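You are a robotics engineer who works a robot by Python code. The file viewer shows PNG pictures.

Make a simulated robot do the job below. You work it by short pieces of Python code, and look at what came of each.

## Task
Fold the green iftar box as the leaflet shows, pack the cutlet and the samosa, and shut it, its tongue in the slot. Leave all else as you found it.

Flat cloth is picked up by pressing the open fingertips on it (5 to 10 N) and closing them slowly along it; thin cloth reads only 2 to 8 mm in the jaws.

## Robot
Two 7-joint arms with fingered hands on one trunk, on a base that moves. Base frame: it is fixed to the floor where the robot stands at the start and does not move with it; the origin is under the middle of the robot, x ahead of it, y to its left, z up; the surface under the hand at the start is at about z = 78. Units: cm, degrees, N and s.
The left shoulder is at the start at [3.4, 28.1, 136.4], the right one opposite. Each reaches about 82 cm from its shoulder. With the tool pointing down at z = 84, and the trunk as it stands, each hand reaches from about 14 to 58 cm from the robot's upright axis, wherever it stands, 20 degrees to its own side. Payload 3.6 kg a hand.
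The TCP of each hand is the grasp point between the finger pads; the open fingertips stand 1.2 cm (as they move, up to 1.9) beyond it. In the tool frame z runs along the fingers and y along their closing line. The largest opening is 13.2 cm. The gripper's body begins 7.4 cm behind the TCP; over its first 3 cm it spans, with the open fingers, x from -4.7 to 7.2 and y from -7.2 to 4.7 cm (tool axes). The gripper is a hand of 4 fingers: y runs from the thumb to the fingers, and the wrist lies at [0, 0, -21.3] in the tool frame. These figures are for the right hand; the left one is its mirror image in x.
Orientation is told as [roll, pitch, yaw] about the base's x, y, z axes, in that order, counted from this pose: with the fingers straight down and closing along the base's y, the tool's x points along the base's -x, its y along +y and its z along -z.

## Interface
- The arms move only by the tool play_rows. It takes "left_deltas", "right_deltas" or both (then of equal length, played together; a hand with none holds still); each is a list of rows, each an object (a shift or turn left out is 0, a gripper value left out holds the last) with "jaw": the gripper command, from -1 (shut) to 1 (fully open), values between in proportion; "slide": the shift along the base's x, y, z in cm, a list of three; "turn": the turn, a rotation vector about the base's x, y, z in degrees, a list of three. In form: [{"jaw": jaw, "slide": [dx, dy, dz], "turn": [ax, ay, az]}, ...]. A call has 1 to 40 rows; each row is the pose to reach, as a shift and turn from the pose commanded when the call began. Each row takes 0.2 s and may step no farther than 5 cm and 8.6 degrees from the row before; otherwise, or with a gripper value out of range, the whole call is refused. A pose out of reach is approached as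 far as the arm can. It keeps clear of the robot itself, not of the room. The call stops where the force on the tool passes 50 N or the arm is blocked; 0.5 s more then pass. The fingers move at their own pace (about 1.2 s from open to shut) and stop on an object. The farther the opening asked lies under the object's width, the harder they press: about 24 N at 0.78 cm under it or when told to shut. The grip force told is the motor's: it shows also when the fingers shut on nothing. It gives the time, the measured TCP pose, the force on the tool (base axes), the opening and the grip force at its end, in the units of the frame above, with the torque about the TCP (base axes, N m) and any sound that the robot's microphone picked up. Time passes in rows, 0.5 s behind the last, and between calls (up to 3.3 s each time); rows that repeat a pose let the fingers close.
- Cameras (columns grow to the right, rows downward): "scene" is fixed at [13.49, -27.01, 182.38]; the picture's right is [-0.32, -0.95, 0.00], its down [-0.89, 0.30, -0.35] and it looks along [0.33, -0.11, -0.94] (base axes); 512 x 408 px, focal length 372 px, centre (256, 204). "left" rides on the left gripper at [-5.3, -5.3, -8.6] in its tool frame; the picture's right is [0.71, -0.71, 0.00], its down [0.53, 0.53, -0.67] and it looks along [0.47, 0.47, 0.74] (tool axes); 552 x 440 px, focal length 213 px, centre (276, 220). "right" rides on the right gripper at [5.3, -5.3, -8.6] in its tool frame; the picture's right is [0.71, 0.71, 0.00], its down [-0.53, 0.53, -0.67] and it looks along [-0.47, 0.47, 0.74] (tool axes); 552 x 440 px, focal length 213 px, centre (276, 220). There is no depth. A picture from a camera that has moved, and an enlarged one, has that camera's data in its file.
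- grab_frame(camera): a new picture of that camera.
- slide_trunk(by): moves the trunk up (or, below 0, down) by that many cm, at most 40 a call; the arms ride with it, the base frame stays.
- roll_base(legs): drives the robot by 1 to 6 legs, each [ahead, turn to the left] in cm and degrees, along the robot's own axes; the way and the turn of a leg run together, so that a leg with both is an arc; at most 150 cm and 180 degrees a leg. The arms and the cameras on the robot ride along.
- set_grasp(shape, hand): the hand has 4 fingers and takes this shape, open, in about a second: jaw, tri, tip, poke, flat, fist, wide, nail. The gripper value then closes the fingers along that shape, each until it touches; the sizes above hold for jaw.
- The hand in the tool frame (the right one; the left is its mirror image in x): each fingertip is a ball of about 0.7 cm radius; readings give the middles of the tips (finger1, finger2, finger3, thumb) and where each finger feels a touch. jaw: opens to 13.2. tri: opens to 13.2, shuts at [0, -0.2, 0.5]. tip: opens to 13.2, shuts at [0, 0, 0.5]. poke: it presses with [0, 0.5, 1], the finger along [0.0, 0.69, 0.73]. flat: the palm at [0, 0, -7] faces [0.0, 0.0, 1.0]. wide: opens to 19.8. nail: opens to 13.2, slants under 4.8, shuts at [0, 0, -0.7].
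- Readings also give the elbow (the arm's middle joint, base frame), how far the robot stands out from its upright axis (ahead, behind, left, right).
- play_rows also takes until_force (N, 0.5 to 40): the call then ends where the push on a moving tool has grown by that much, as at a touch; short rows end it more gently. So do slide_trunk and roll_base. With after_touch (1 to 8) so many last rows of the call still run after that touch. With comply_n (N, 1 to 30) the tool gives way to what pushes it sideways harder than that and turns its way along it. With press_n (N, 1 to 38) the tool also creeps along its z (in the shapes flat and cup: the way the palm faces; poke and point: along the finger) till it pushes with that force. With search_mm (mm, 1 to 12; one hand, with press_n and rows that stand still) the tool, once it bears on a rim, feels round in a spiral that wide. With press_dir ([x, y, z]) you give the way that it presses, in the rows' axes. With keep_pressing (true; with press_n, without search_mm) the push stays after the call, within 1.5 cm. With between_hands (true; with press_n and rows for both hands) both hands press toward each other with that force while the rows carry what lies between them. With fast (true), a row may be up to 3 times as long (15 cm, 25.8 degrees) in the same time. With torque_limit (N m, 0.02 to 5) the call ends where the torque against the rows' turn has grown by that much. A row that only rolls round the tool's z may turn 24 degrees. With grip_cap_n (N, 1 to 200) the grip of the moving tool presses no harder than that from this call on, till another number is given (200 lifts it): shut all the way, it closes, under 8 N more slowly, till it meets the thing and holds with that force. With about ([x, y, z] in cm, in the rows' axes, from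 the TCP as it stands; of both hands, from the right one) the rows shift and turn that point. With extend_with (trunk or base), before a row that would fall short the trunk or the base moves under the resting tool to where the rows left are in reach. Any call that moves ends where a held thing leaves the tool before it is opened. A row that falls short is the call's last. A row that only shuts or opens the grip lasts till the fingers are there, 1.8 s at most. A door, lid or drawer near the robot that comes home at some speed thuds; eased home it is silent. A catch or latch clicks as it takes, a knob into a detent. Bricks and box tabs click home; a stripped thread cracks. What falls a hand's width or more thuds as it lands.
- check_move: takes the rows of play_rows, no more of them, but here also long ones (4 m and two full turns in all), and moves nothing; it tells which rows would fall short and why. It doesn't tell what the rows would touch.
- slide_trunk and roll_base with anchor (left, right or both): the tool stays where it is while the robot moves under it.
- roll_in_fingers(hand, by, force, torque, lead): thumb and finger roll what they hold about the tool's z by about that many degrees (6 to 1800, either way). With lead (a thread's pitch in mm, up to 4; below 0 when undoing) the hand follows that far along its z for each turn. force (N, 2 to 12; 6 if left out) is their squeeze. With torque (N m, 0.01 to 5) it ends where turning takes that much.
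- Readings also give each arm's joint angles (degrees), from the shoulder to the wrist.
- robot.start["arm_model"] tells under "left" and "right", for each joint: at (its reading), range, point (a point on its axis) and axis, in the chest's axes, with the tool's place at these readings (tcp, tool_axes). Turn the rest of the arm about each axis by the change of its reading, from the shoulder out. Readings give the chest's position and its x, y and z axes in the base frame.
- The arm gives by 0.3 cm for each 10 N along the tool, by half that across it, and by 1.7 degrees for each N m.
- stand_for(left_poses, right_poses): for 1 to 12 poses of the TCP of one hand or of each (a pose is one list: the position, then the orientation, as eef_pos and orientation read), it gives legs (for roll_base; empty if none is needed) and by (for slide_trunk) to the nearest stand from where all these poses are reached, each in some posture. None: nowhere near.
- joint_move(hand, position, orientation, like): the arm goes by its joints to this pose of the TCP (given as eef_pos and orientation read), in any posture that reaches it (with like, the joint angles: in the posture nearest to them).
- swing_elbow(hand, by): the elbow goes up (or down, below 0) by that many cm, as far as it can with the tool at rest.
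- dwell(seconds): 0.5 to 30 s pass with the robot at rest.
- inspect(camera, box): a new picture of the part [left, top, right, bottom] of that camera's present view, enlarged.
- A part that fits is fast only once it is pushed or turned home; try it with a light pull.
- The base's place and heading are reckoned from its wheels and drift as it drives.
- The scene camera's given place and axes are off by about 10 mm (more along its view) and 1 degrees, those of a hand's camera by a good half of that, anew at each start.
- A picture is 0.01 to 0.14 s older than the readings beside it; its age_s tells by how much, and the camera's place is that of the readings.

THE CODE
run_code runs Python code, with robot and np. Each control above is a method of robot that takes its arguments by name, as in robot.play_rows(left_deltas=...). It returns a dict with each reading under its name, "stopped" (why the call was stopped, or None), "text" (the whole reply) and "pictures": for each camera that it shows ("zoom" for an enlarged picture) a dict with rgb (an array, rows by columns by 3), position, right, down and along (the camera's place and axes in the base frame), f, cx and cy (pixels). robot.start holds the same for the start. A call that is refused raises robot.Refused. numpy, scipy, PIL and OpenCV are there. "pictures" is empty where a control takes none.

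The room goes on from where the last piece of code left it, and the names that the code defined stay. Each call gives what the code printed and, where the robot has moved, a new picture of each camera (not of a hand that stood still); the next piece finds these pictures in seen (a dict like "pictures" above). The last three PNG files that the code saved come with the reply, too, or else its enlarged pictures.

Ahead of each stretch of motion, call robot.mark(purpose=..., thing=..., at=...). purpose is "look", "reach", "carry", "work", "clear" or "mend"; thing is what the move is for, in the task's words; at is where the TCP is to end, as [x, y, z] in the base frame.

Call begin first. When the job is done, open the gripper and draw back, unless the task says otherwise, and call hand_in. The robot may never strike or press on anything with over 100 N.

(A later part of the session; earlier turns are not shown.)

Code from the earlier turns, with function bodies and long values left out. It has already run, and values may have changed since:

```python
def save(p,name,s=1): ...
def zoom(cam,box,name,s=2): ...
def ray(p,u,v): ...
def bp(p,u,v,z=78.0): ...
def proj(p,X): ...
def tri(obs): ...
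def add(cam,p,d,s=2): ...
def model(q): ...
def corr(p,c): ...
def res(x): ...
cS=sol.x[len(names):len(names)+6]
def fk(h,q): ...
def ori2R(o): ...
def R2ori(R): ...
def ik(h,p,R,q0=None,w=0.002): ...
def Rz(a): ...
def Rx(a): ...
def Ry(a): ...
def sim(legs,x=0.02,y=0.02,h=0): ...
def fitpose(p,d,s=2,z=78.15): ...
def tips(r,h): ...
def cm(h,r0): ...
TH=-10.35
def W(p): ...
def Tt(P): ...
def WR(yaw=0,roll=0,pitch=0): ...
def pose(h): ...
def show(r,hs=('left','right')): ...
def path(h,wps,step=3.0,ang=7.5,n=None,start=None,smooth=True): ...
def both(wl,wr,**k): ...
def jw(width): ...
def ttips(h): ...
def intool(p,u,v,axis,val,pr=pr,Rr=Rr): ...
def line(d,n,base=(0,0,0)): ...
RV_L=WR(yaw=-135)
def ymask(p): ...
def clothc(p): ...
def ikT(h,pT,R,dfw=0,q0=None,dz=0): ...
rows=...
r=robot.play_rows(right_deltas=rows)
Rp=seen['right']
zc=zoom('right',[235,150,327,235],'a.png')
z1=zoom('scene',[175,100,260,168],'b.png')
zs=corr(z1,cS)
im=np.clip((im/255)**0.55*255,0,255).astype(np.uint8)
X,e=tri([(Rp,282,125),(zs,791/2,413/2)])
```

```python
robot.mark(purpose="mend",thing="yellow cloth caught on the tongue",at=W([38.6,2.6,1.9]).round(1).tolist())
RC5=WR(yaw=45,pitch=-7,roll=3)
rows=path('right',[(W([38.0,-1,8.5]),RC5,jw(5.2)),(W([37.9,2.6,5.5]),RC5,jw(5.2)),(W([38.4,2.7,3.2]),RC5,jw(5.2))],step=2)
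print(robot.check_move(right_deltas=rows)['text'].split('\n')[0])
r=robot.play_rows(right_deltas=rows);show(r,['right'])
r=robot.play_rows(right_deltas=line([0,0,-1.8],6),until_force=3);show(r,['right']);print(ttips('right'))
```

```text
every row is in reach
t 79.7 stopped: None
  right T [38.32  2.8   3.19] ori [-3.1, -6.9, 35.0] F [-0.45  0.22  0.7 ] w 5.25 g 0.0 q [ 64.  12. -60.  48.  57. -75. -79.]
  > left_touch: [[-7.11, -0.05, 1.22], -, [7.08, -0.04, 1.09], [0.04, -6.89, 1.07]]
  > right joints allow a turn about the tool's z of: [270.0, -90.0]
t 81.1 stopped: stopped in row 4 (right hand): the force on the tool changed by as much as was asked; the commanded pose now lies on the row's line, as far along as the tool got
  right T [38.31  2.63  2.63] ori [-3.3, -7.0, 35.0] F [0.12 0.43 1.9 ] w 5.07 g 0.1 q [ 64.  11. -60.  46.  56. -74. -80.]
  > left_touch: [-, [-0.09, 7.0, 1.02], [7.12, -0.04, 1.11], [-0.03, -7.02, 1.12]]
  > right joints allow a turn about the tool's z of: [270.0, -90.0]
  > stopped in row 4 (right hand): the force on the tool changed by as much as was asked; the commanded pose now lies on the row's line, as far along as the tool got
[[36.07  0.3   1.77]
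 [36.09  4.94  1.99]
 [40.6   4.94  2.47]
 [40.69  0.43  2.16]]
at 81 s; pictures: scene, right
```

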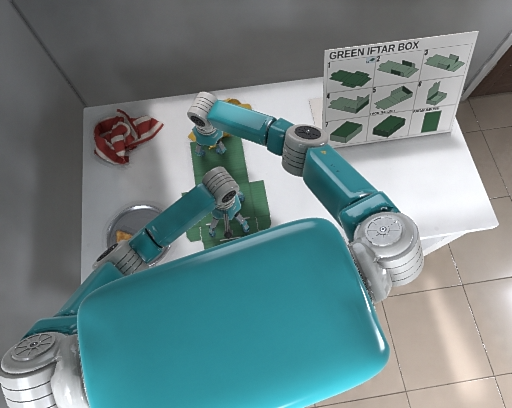

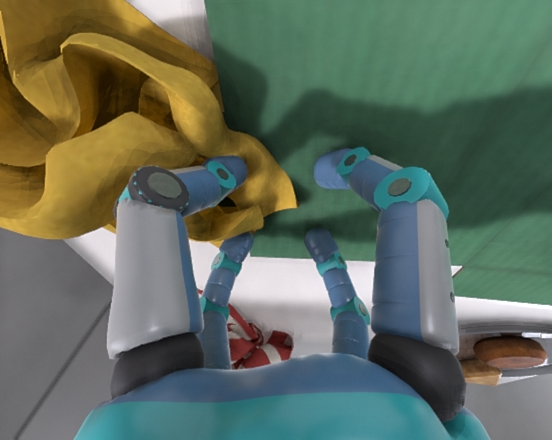

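```python
r=robot.play_rows(right_deltas=[{'slide':[0,0,0],'jaw':jw(5.2)}]+[{'slide':[0,0,0],'jaw':-1}]*6,press_n=4,press_dir=[0,0,-1]);show(r,['right']);print(ttips('right'))
zc=zoom('right',[180,110,380,270],'a.png')
```

```text
t 84.2 stopped: None
  right T [38.3   2.56  2.34] ori [-3.0, -6.9, 34.9] F [0.5 0.6 3.4] w 0.0 g 23.9 q [ 64.  11. -60.  46.  56. -74. -80.]
  > left_mean force: [0.47, -1.11, 8.35]
  > left_touch: [[-7.11, 0.02, 1.09], [0.04, 6.77, 1.13], [7.09, 0.02, 1.1], [-0.08, -7.06, 1.07]]
  > right_mean force: [-0.02, -0.23, 3.81]
  > right joints allow a turn about the tool's z of: [270.0, -90.0]
[[37.97  2.19  1.57]
 [38.07  2.9   1.43]
 [38.7   2.83  1.44]
 [39.27  1.67  1.78]]
at 84 s; pictures: scene, right, a.png
```

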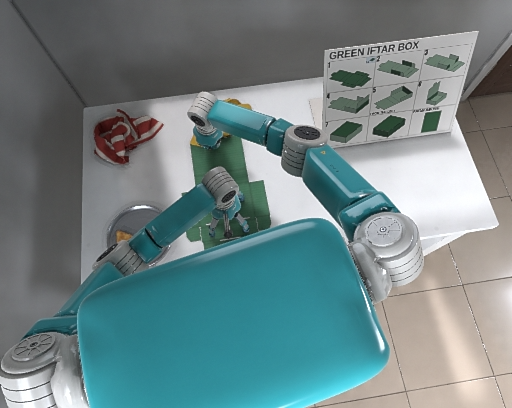

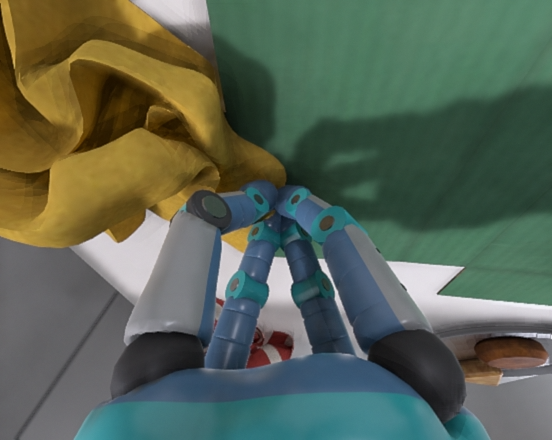

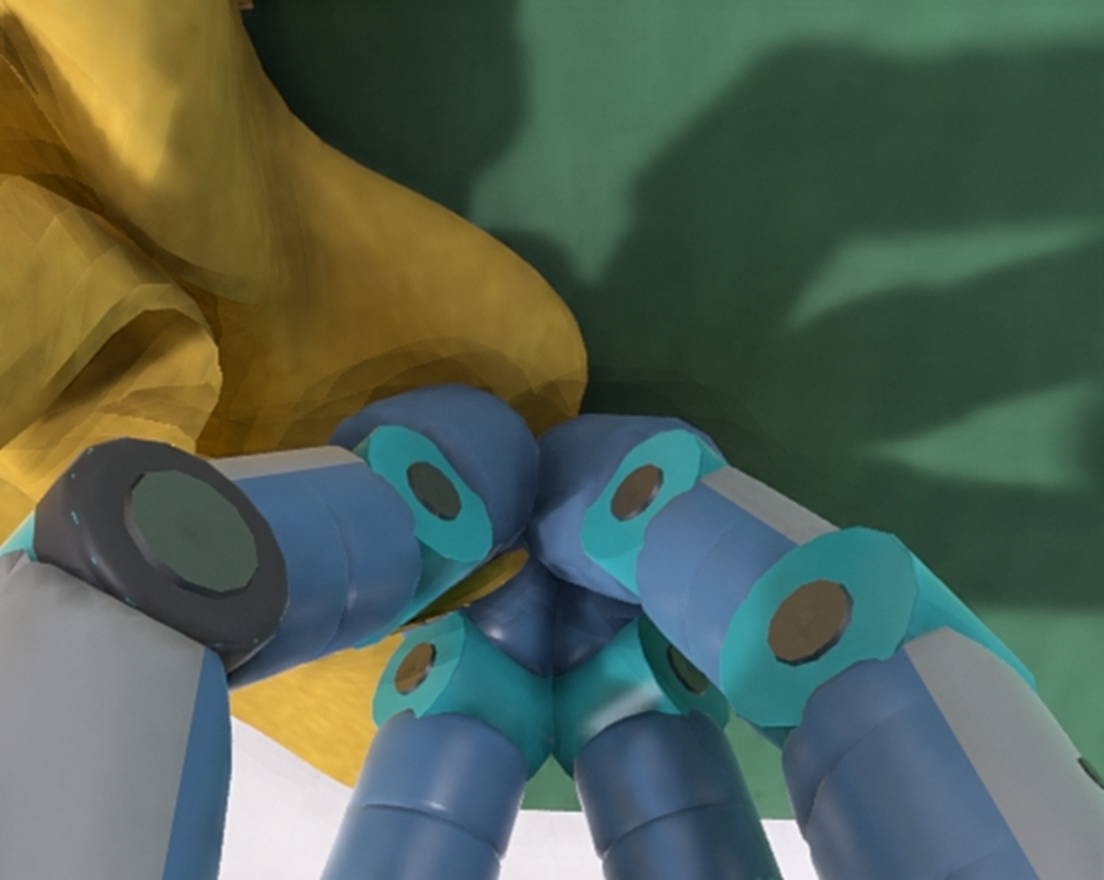

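```python
robot.mark(purpose="mend",thing="yellow cloth caught on the tongue",at=W([38.3,-5.5,3.2]).round(1).tolist())
r=robot.play_rows(left_deltas=[{'slide':[0,0,0]}]*4,press_n=30,press_dir=[0,0,-1],keep_pressing=True);show(r,['left'])
r=robot.play_rows(right_deltas=line([0,-0.3,0.8],2));show(r,['right'])
rows=path('right',[(W([38.3,-5.5,3.2]),None)],step=0.45)
r=robot.play_rows(right_deltas=rows,until_force=4);show(r);print(ttips('right'))
z1=zoom('scene',[170,90,270,170],'a.png')
```

```text
t 85.7 stopped: None
  left T [14.83  0.13  1.25] ori [0.5, -0.1, -145.2] F [-0.34  4.11 29.3 ] w 11.93 g 0.0 q [  41.   -5.  -57.   79.   32. -100.   16.]
  > left_mean force: [-0.58, 3.2, 25.47]
  > left_touch: [[-7.02, -0.08, 1.07], [0.07, 7.16, 1.13], [7.15, -0.05, 1.02], [-0.05, -7.16, 1.0]]
  > right_mean force: [0.66, 0.35, 3.74]
  > left joints allow a turn about the tool's z of: [210.0, -10.0]
t 86.9 stopped: None
  right T [38.17  2.49  3.14] ori [-3.1, -7.0, 34.9] F [0.57 0.21 0.  ] w 0.0 g 24.0 q [ 63.  12. -60.  48.  56. -75. -79.]
  > left_touch: [[-7.09, -0.04, 1.08], [-0.05, 7.12, 1.19], [7.32, -0.04, 1.1], [0.02, -7.21, 1.08]]
  > right joints allow a turn about the tool's z of: [270.0, -90.0]
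t 90.1 stopped: stopped in row 12 (right hand): the force on the tool changed by as much as was asked; the commanded pose now lies on the row's line, as far along as the tool got
  left T [14.8   0.14  1.34] ori [0.2, -0.1, -145.5] F [-1.99  0.86 29.6 ] w 12.01 g 0.1 q [  41.   -5.  -58.   79.   32. -100.   16.]
  right T [38.37 -1.8   3.23] ori [-3.1, -7.0, 34.9] F [ 1.69  2.44 -0.2 ] w 0.0 g 23.7 q [ 60.  20. -59.  58.  56. -76. -79.]
  > left_touch: [[-7.12, -0.09, 1.08], [0.03, 7.14, 1.11], [7.23, -0.12, 1.16], [0.02, -7.09, 1.12]]
  > right joints allow a turn about the tool's z of: [280.0, -100.0]
  > stopped in row 12 (right hand): the force on the tool changed by as much as was asked; the commanded pose now lies on the row's line, as far along as the tool got
[[38.08 -2.16  2.5 ]
 [38.15 -1.46  2.32]
 [38.55 -1.61  2.37]
 [39.24 -2.52  2.67]]
at 90 s; pictures: scene, right, a.png
```

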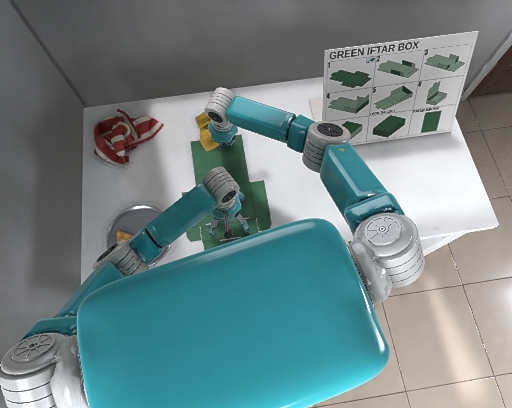

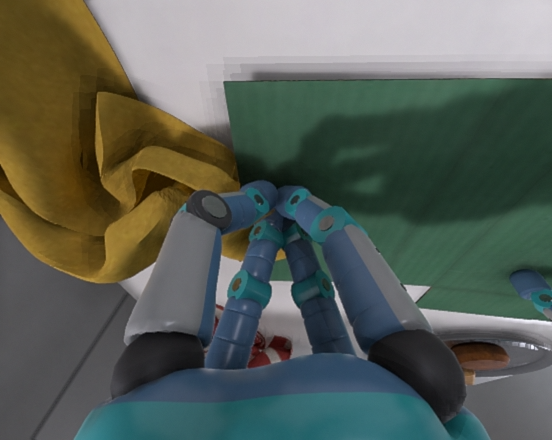

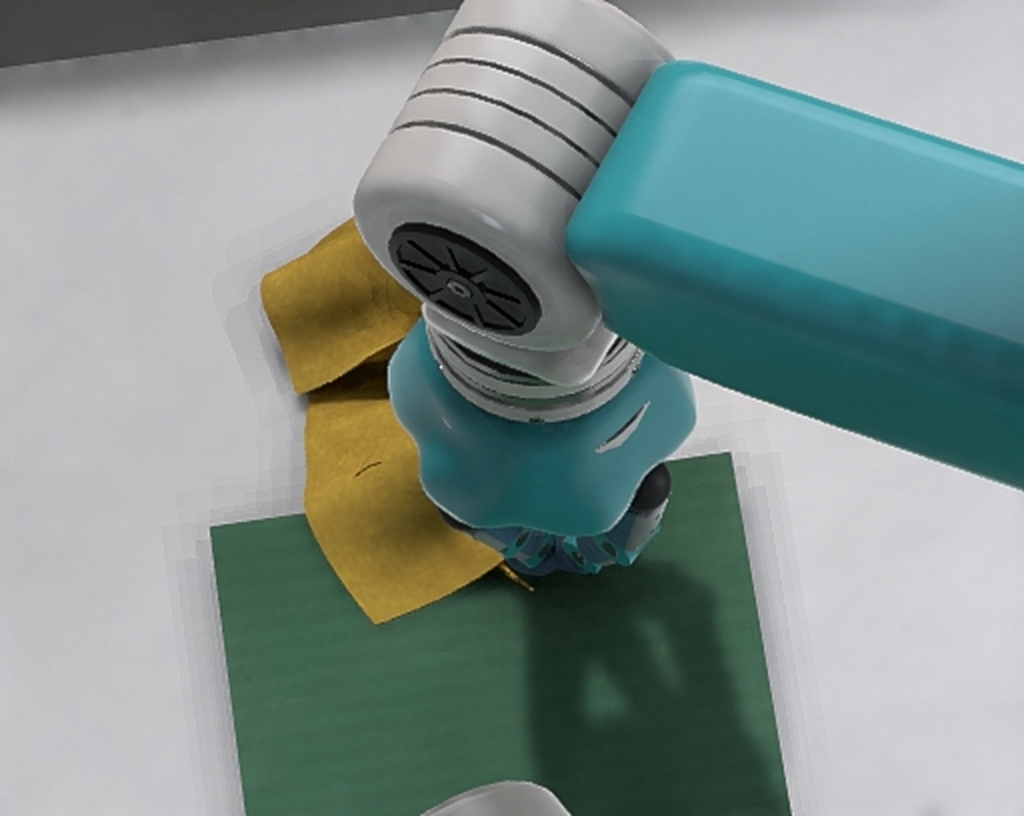

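```python
zc=zoom('right',[110,110,310,290],'a.png')
z1=zoom('scene',[178,105,263,173],'b.png')
z2=zoom('left',[230,290,350,386],'c.png')
```

```text
at 90 s; pictures: a.png, b.png, c.png
```

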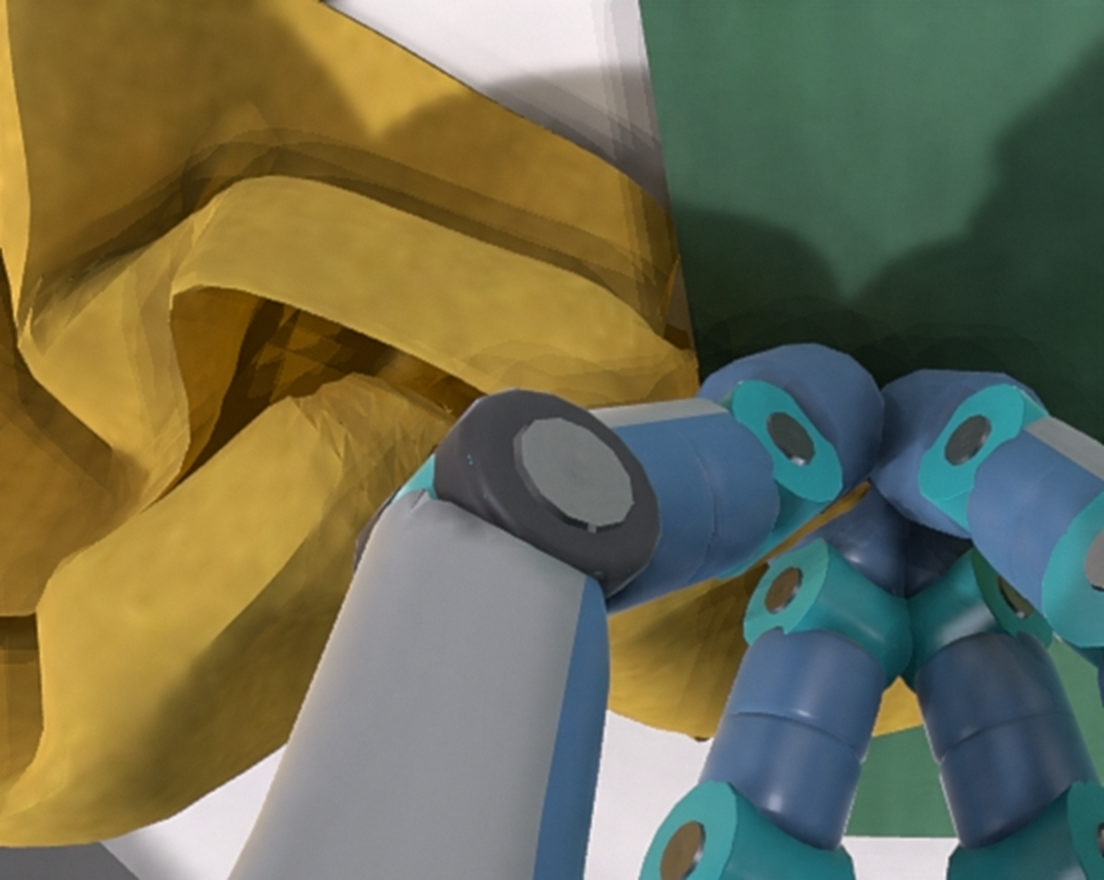

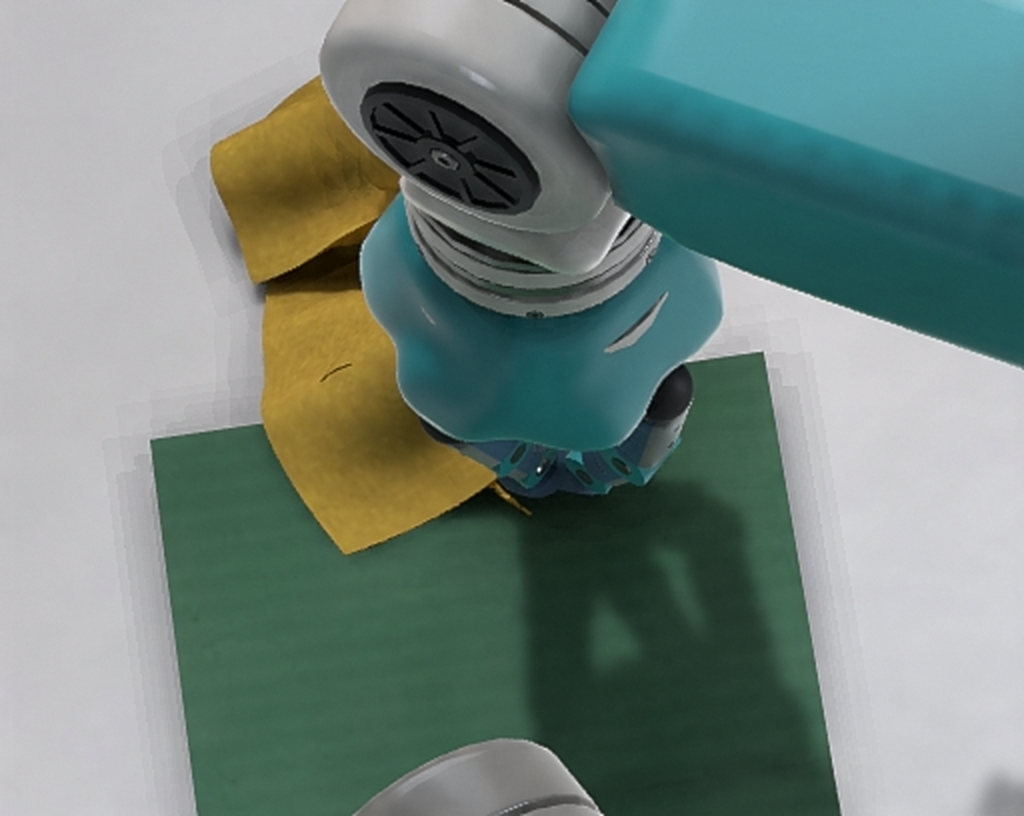

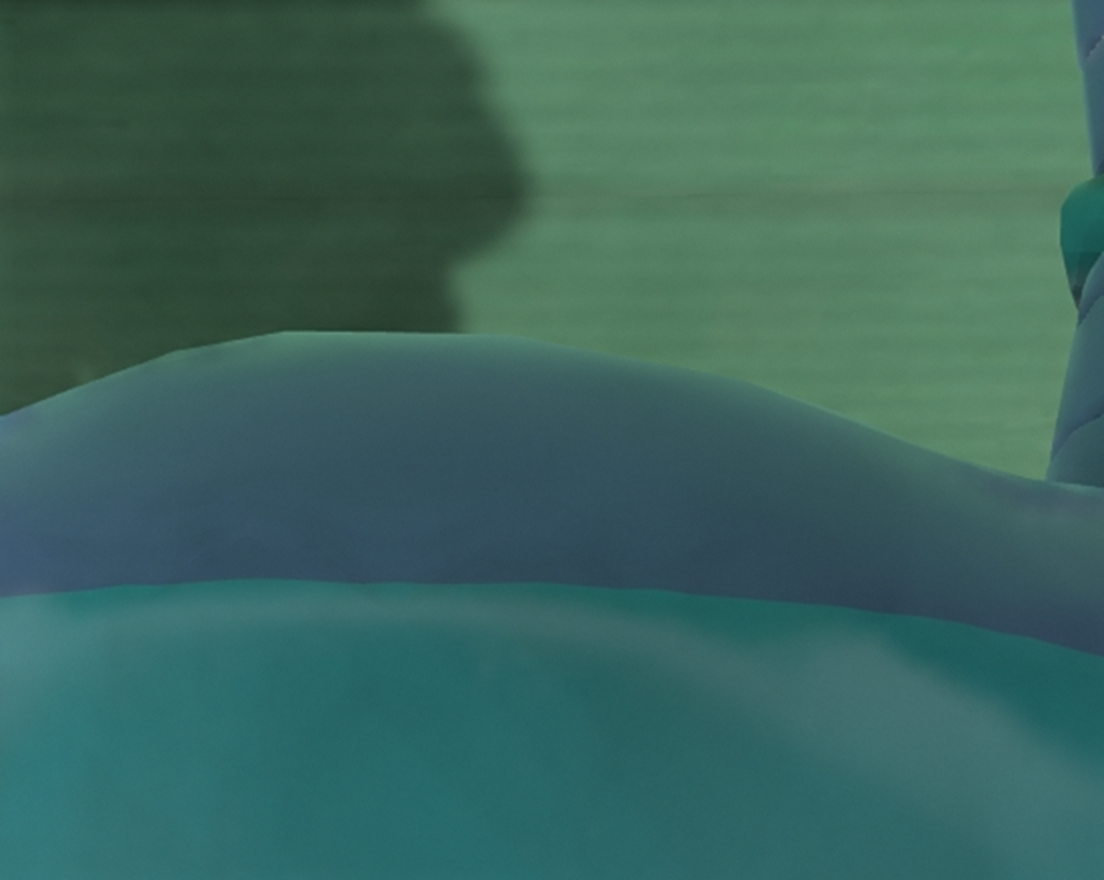

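```python
robot.mark(purpose="mend",thing="yellow cloth caught on the tongue",at=W([22,0.6,1.4]).round(1).tolist())
r=robot.play_rows(right_deltas=[{'slide':[0,0,0],'jaw':jw(5)}]*3);show(r,['right'])
wl=[(W([14.9,0.1,2.9]),RV_L),(W([21.5,0.6,2.9]),RV_L),(W([22,0.6,1.7]),RV_L)]
wr=[(W([38.3,-2.3,8]),RC5,jw(7)),(W([37,-10,13]),WR(yaw=45,pitch=-7,roll=8),jw(9))]
mv=both(wl,wr,step=1.6);print(robot.check_move(**mv)['text'].split('\n')[0])
r=robot.play_rows(**mv);show(r)
r=robot.play_rows(left_deltas=[{'slide':[0,0,0]}]*3+line([-12,0,0],16),press_n=5,press_dir=[0,0,-1],keep_pressing=True);show(r)
z1=zoom('scene',[165,100,285,196],'a.png')
```

```text
t 92.6 stopped: None
  right T [38.3  -1.7   3.07] ori [-3.1, -7.0, 34.9] F [ 0.04 -0.2  -0.8 ] w 5.06 g 0.0 q [ 60.  20. -59.  57.  56. -76. -79.]
  > left_mean force: [-0.94, 2.02, 29.42]
  > left_touch: [[-7.11, 0.02, 1.12], [0.01, 7.1, 1.11], [7.12, -0.04, 1.13], [0.05, -7.08, 1.16]]
  > right_mean force: [0.46, 0.23, 0.06]
  > right joints allow a turn about the tool's z of: [280.0, -90.0]
every row is in reach
t 94.9 stopped: None
  left T [21.72  0.43  1.26] ori [0.5, -0.2, -145.1] F [-6.26 -0.23 20.8 ] w 11.98 g 0.0 q [ 51.  -8. -53.  60.  37. -92.   8.]
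  right T [37.16 -9.85 13.1 ] ori [0.7, -10.6, 35.2] F [ 0.98  0.18 -0.4 ] w 8.9 g 0.1 q [ 56.  40. -50.  86.  65. -86. -77.]
  > left_touch: [[-7.07, -0.23, 1.1], [0.15, 7.09, 1.09], [7.19, -0.27, 1.08], [0.13, -7.3, 0.96]]
  > left joints allow a turn about the tool's z of: [190.0, 0.0]
  > right joints allow a turn about the tool's z of: [300.0, -100.0]
t 99.2 stopped: None
  left T [9.93 0.7  1.42] ori [0.2, -0.1, -145.1] F [2.32 0.12 3.9 ] w 11.98 g 0.1 q [  36.   -1.  -62.   91.   31. -104.   22.]
  right T [37.3  -9.83 13.02] ori [0.7, -10.4, 35.2] F [0.14 0.33 0.  ] w 8.9 g 0.1 q [ 56.  40. -50.  86.  65. -86. -77.]
  > left_touch: [[-6.93, -0.08, 1.12], -, [7.05, -0.06, 1.16], [0.0, -7.0, 1.09]]
  > left joints allow a turn about the tool's z of: [220.0, -30.0]
at 99 s; pictures: scene, right, left, a.png
```

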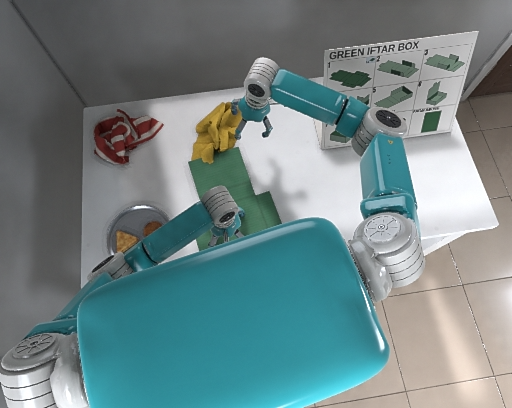

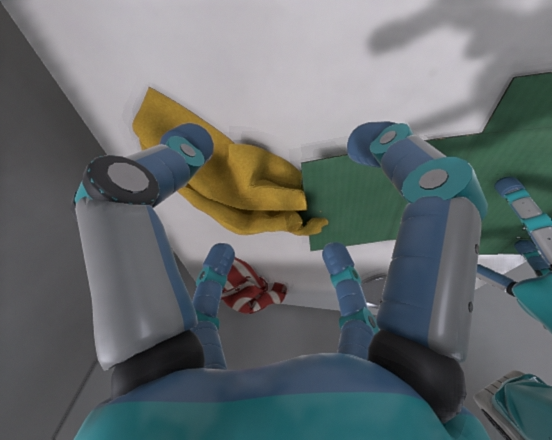

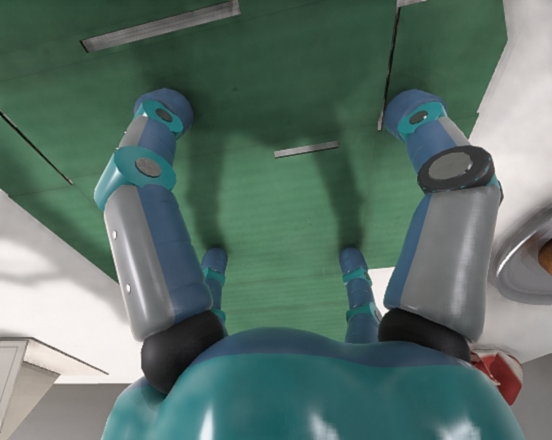

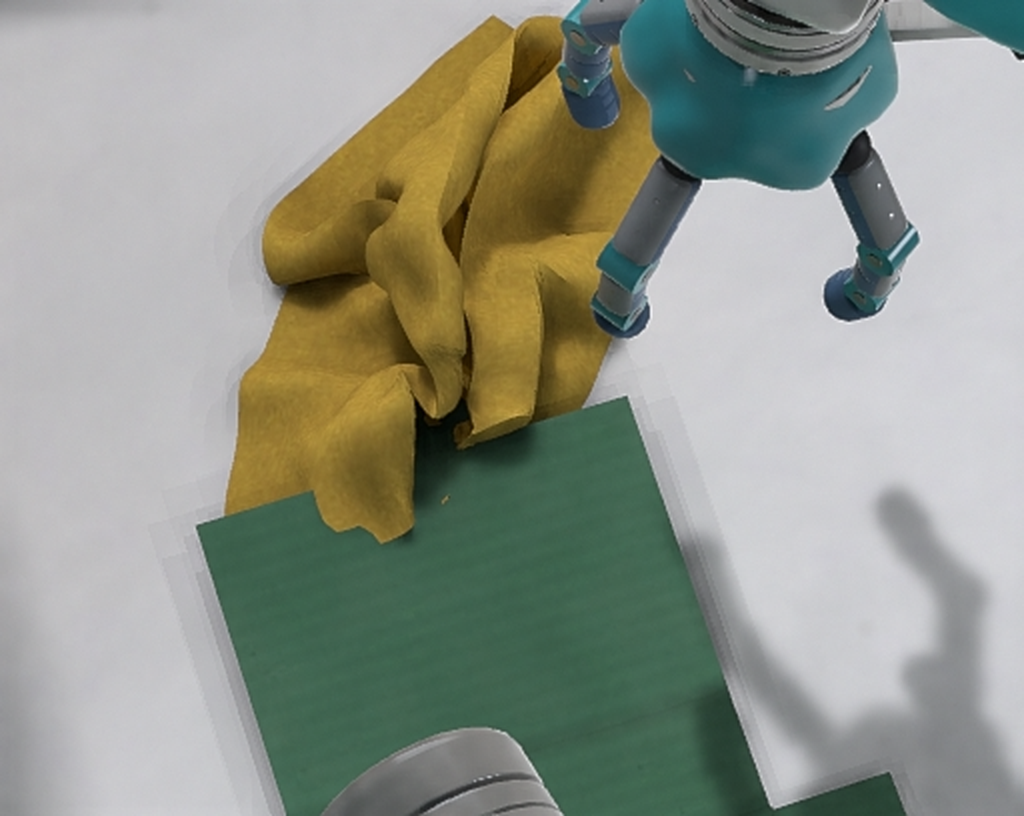

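```python
zc=zoom('right',[235,150,345,260],'a.png')
z1=zoom('scene',[175,115,260,183],'b.png')
Rp=seen['right'];zs=corr(z1,cS)
```

```text
at 99 s; pictures: a.png, b.png
```

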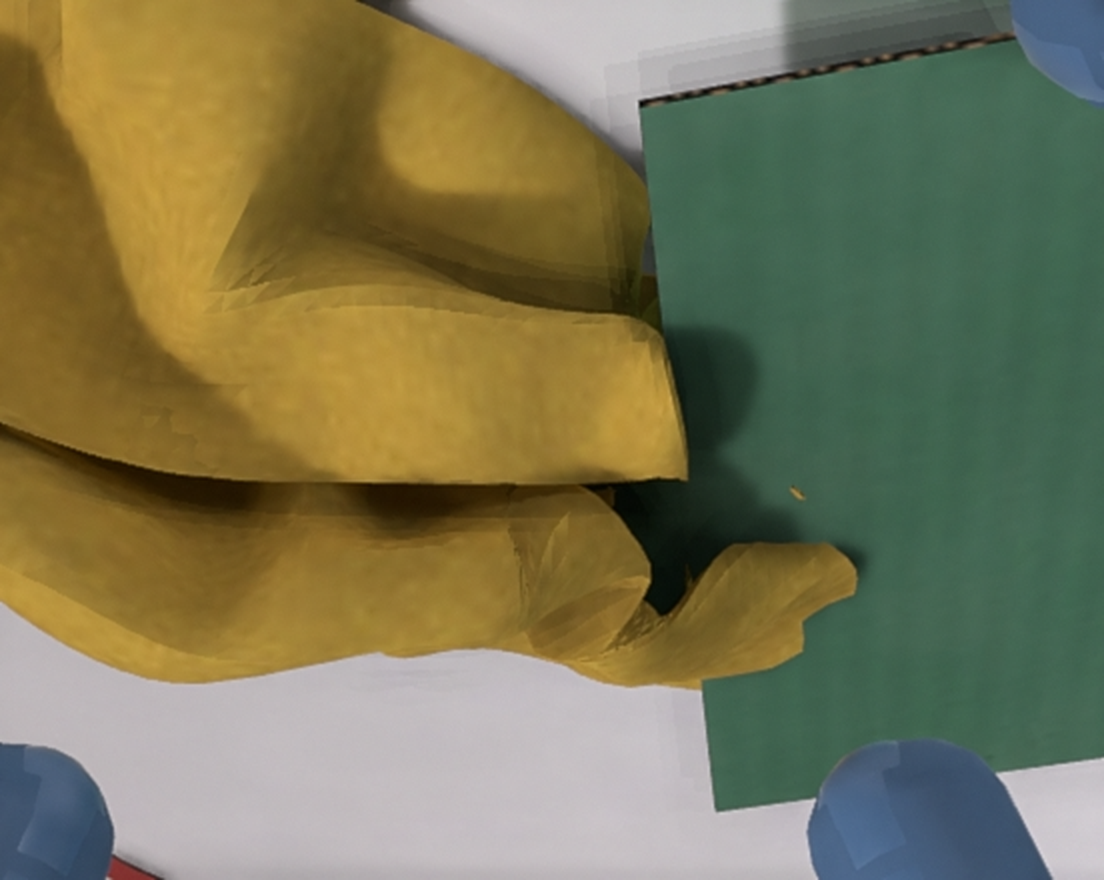

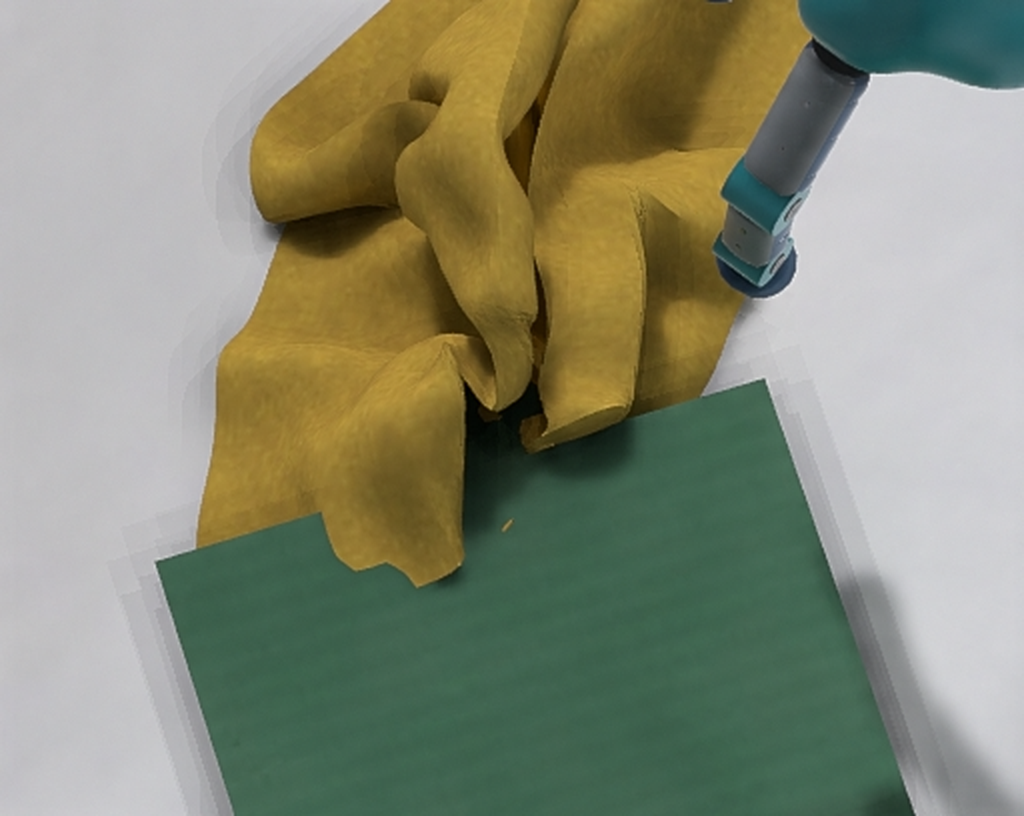

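```python
X1,e=tri([(zc,717/2,811/2),(zs,156/2,562/2)]);print('lidL',Tt(X1),e)
X2,e=tri([(zc,640/2,105/2),(zs,764/2,379/2)]);print('lidR',Tt(X2),e)
X,e=tri([(zc,797/2,493/2),(zs,507/2,525/2)]);print('spike',Tt(X),e)
Lp=seen['left']
x,e=fitpose(Lp,{'slotL_bi':(276,158),'slotL_bo':(338,148),'notchL':(381,129),'notchR':(72,183),'tsR_b':(88,52),'tsL_b':(239,13),'backL':(368,269)},s=1);print(Tt([x[0],x[1],78]),x[2]-TH,x[3],e)
z2=zoom('scene',[165,85,275,173],'a.png');print(clothc(z2));z2c=corr(z2,cS)
for uv in [(450,330),(520,250),(600,250),(400,300)]: print(uv,Tt(bp(z2c,uv[0]/2,uv[1]/2,79.5)))
print(ttips('left'))
```

```text
lidL [33.26 10.13  2.49] [np.float64(0.24423714318085477), np.float64(0.24423714318087006)]
lidR [36.16 -5.94  2.62] [np.float64(0.16837468190211644), np.float64(0.16837468190211705)]
spike [33.12  1.15  2.26] [np.float64(0.1960426789580299), np.float64(0.19604267895803523)]
[ 7.33 -2.36  0.  ] 11.675796934513153 0.969810922625193 0.3149852514278244
(array([42.9 ,  0.45,  2.  ]), array([32.22, -8.39,  2.  ]), array([54.12,  9.18,  2.  ]))
(450, 330) [47.78  0.88  1.5 ]
(520, 250) [50.7  -1.94  1.5 ]
(600, 250) [50.26 -4.73  1.5 ]
(400, 300) [49.29  2.48  1.5 ]
[[ 5.14 -4.14  0.84]
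 [14.66 -4.06  0.9 ]
 [14.59  5.51  0.91]
 [ 5.22  5.39  0.93]]
at 99 s; pictures: a.png
```

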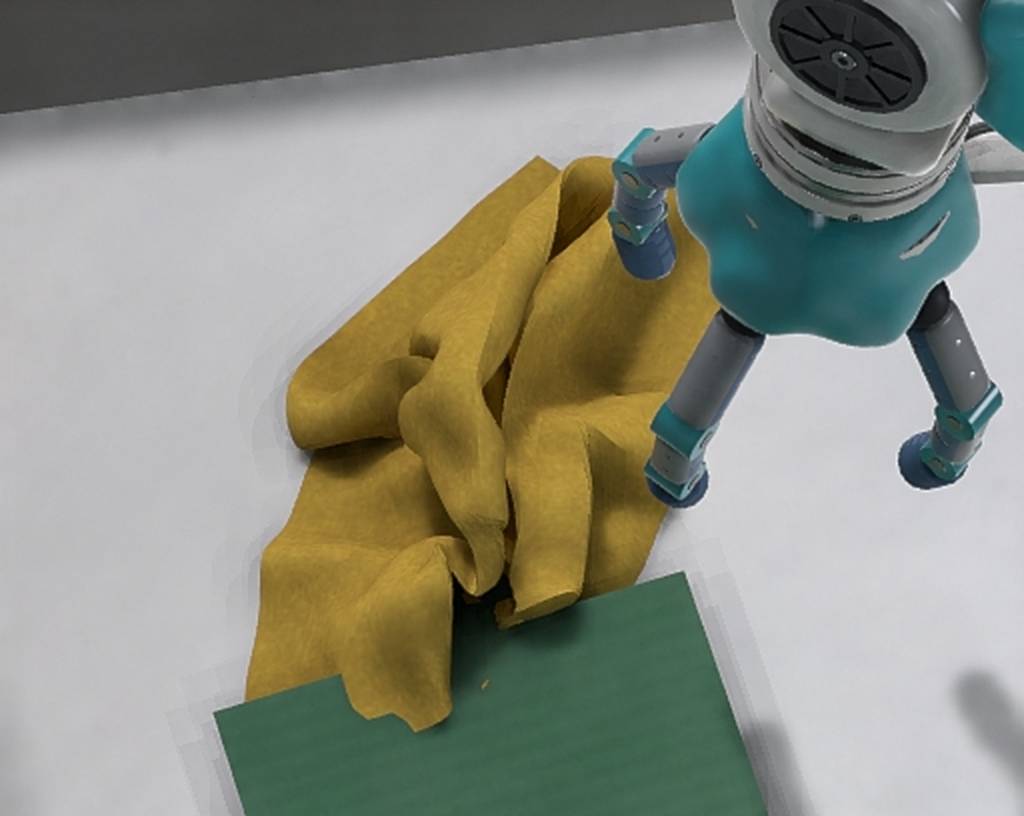

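```python
E0=np.array([34.7,2.1,0]);RB=Rz(11)
def EB(u,v,w): return W(E0+RB@[u,v,0]+[0,0,w])
G=EB(4.4,-4.8,1.9);print(Tt(G))
robot.mark(purpose="mend",thing="yellow cloth caught on the tongue",at=G.round(1).tolist())
RC6=WR(yaw=11,pitch=-6,roll=2)
rows=path('right',[(EB(4.4,-5.3,8),RC6,jw(4.8)),(EB(4.4,-4.8,3.2),RC6,jw(4.8))],step=2)
print(robot.check_move(right_deltas=rows)['text'].split('\n')[0])
r=robot.play_rows(right_deltas=rows);show(r,['right'])
r=robot.play_rows(right_deltas=line([0,0,-1.5],5),until_force=3);show(r,['right']);print(ttips('right'))
```

```text
[39.94 -1.77  1.9 ]
every row is in reach
t 101.9 stopped: None
  right T [39.92 -2.04  3.3 ] ori [0.8, -6.5, 1.0] F [ 1.39 -0.36  1.  ] w 4.87 g 0.0 q [ 60.  16. -53.  50.  53. -78. -51.]
  > left_touch: [[-7.06, -0.1, 1.19], -, [7.12, -0.03, 1.04], [0.01, -6.93, 1.12]]
  > right joints allow a turn about the tool's z of: [250.0, -120.0]
t 103.4 stopped: stopped in row 4 (right hand): the force on the tool changed by as much as was asked; the commanded pose now lies on the row's line, as far along as the tool got
  right T [39.86 -1.87  2.67] ori [0.8, -6.5, 1.0] F [1.82 0.64 1.8 ] w 4.88 g 0.1 q [ 60.  16. -53.  50.  53. -77. -51.]
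  > left_touch: [[-6.93, -0.13, 1.14], -, [6.99, -0.16, 1.17], [0.02, -6.63, 1.18]]
  > right_touch: [[4.27, 0.06, 0.06], -, -, -]
  > right joints allow a turn about the tool's z of: [250.0, -120.0]
  > stopped in row 4 (right hand): the force on the tool changed by as much as was asked; the commanded pose now lies on the row's line, as far along as the tool got
[[37.02 -2.52  1.86]
 [39.31  0.98  2.18]
 [43.   -1.21  2.53]
 [40.56 -4.84  2.16]]
at 103 s; pictures: scene, right
```

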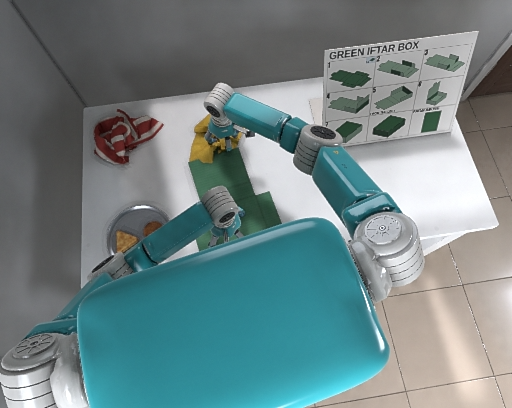

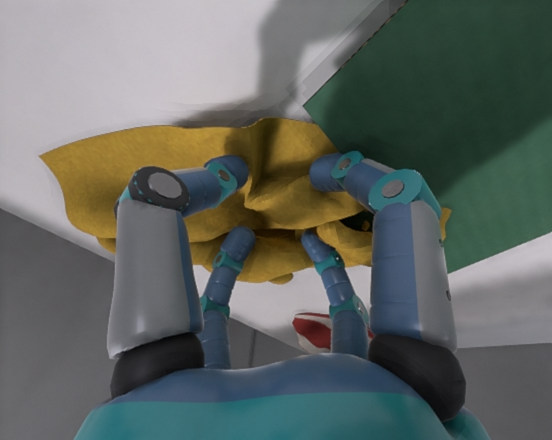

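```python
r=robot.play_rows(right_deltas=[{'slide':[0,0,0],'jaw':-1}]*5,press_n=3,press_dir=[0,0,-1]);show(r,['right']);print(ttips('right'))
r=robot.play_rows(left_deltas=[{'slide':[0,0,0]}]*4,press_n=28,press_dir=[0,0,-1],keep_pressing=True)
robot.mark(purpose="mend",thing="yellow cloth caught on the tongue",at=EB(4.4,-11,3.2).round(1).tolist())
rows=path('right',[(EB(4.0,-6,3.0),None),(EB(4.0,-11,3.2),None)],step=0.45)
r=robot.play_rows(right_deltas=rows,until_force=4);show(r);print(ttips('right'))
z1=zoom('scene',[165,100,285,196],'a.png')
```

```text
t 106.3 stopped: None
  right T [39.69 -1.93  2.16] ori [0.7, -6.6, 1.0] F [-0.46 -0.29  4.  ] w 0.01 g 23.9 q [ 60.  15. -54.  49.  53. -76. -51.]
  > left_mean force: [0.07, 0.15, 4.86]
  > left_touch: [[-6.86, -0.09, 1.15], -, [7.12, -0.03, 1.16], [0.0, -6.96, 1.07]]
  > right_mean force: [-0.9, 0.01, 3.45]
  > right joints allow a turn about the tool's z of: [250.0, -120.0]
[[38.74 -2.09  1.52]
 [39.51 -0.86  1.68]
 [40.16 -1.81  1.28]
 [39.8  -2.05  1.77]]
t 110.0 stopped: stopped in row 8 (right hand): the force on the tool changed by as much as was asked; the commanded pose now lies on the row's line, as far along as the tool got
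  left T [9.99 0.67 1.24] ori [0.1, 0.0, -145.1] F [ 0.9  2.3 25.4] w 11.92 g 0.0 q [  36.   -2.  -62.   90.   31. -104.   22.]
  right T [39.78 -3.92  3.12] ori [0.7, -6.5, 1.0] F [-2.52  0.45 -0.2 ] w 0.01 g 24.6 q [ 58.  19. -53.  54.  53. -78. -51.]
  > left_touch: [[-7.21, -0.02, 1.05], [0.04, 7.08, 1.07], [7.2, -0.06, 1.08], [0.04, -7.25, 1.12]]
  > right joints allow a turn about the tool's z of: [250.0, -120.0]
  > stopped in row 8 (right hand): the force on the tool changed by as much as was asked; the commanded pose now lies on the row's line, as far along as the tool got
[[38.91 -4.1   2.43]
 [39.6  -2.85  2.64]
 [40.25 -3.81  2.24]
 [39.89 -4.05  2.73]]
at 110 s; pictures: scene, right, a.png
```

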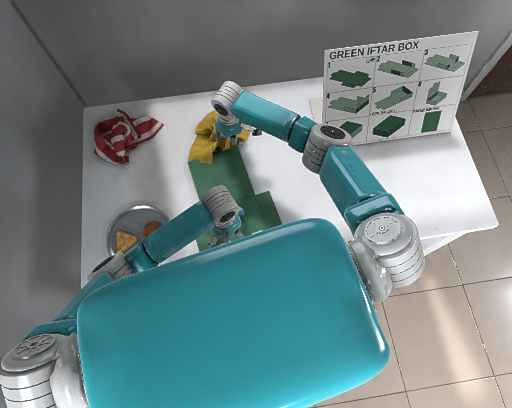

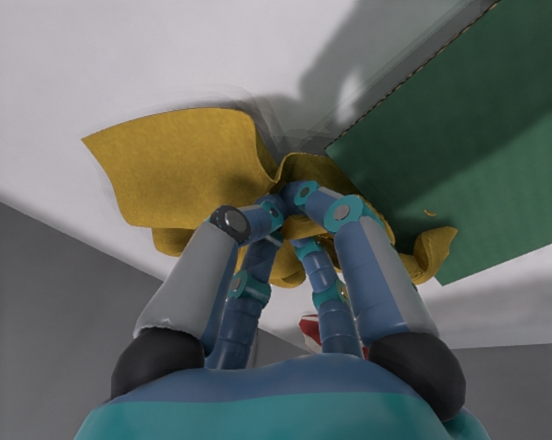

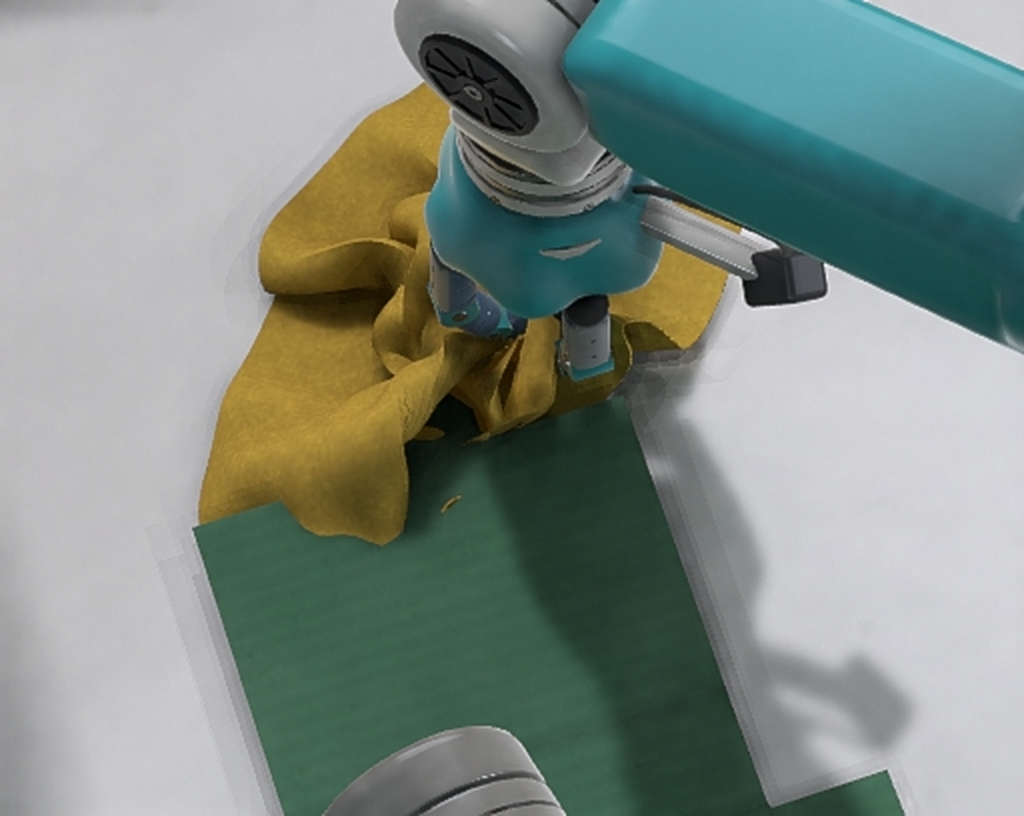

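```python
zc=zoom('right',[360,170,470,290],'a.png')
z1=zoom('scene',[178,120,263,188],'b.png')
im=z1['rgb'].astype(float);im=np.clip((im/255)**0.5*255,0,255).astype(np.uint8)
save(im[110:280,150:370],'c.png',5)
```

```text
at 110 s; pictures: a.png, b.png, c.png
```

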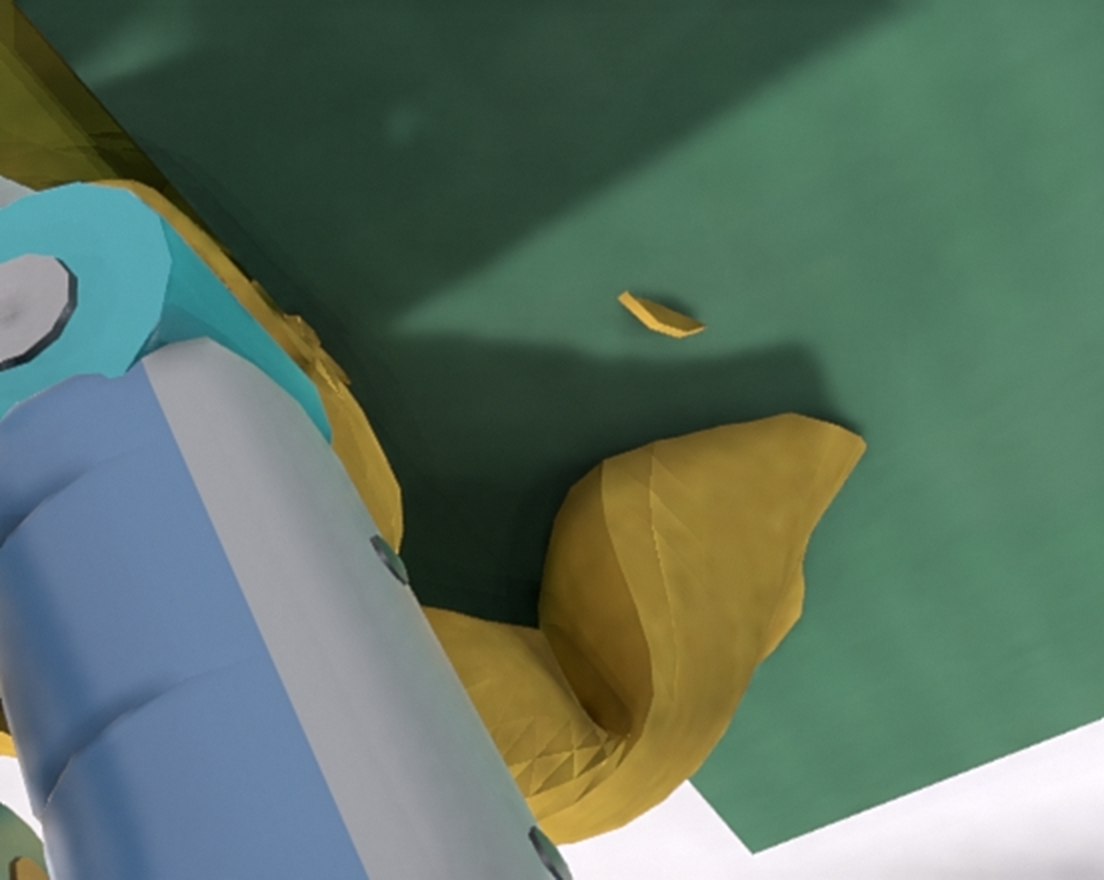

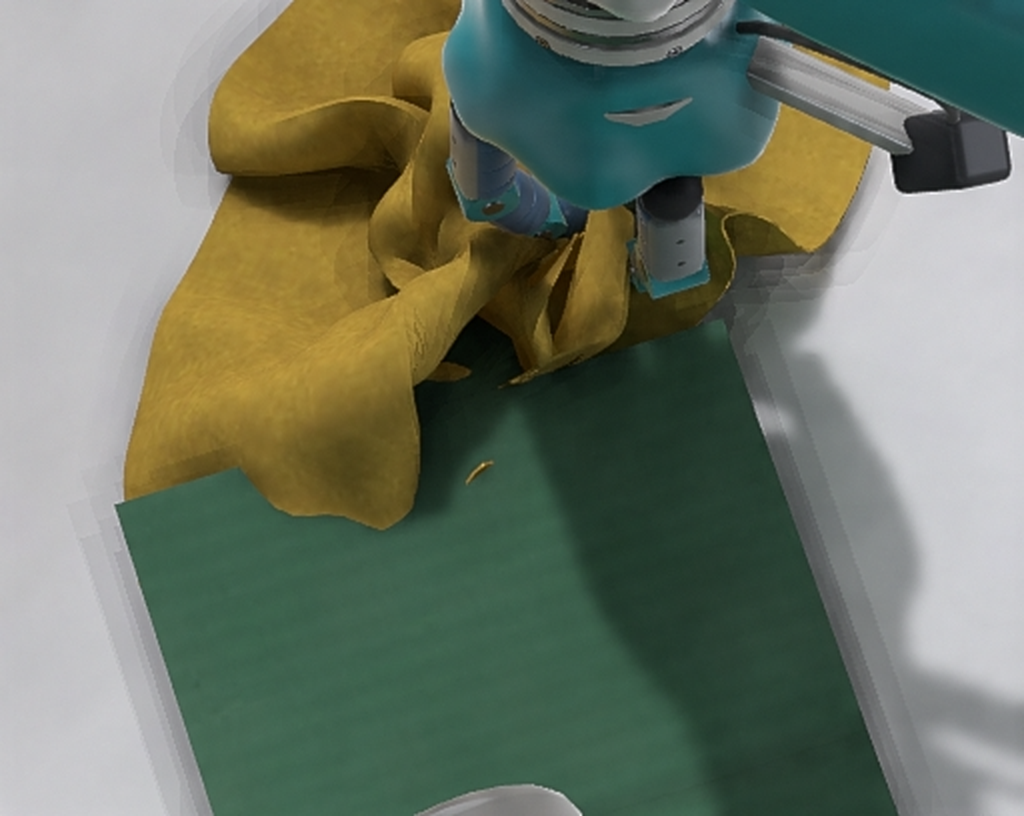

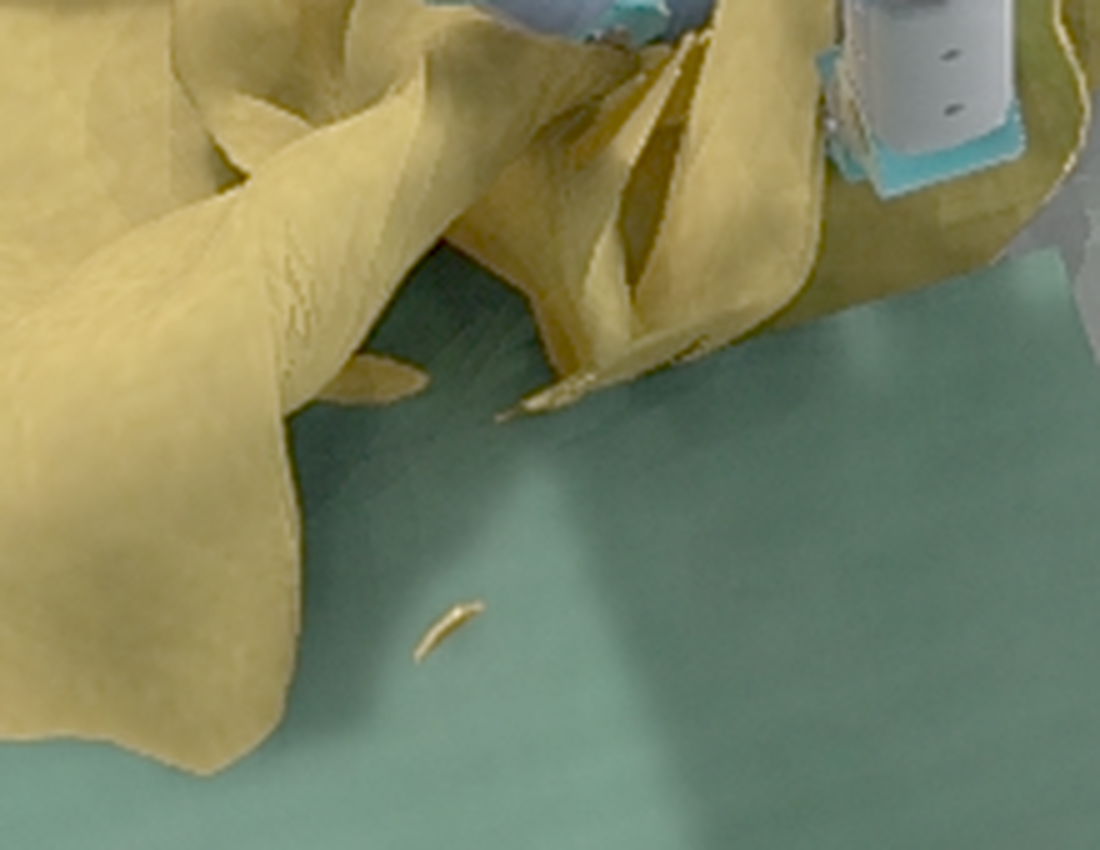

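```python
robot.mark(purpose="mend",thing="yellow cloth caught on the tongue",at=EB(-0.5,-12,4).round(1).tolist())
rows=path('right',[(EB(2.6,-6.0,4.6),None),(EB(-0.3,-6.6,4.4),None)],step=0.6)
r=robot.play_rows(right_deltas=rows,until_force=5);show(r,['right'])
if r['stopped'] is None:
    rows=path('right',[(EB(-0.6,-12.5,4.2),None)],step=0.45)
    r=robot.play_rows(right_deltas=rows,until_force=7);show(r)
z1=zoom('scene',[175,110,280,194],'a.png')
```

```text
t 112.7 stopped: stopped in row 9 (right hand): the force on the tool changed by as much as was asked; the commanded pose now lies on the row's line, as far along as the tool got
  right T [36.63 -4.    4.37] ori [0.8, -6.8, 0.7] F [1.75 0.42 0.4 ] w 0.01 g 23.8 q [ 54.  24. -53.  69.  52. -84. -43.]
  > left_touch: [[-7.04, -0.11, 1.08], [0.01, 7.14, 1.22], [7.04, 0.0, 1.05], [0.04, -7.16, 1.18]]
  > right joints allow a turn about the tool's z of: [250.0, -130.0]
  > stopped in row 9 (right hand): the force on the tool changed by as much as was asked; the commanded pose now lies on the row's line, as far along as the tool got
at 113 s; pictures: scene, right, a.png
```

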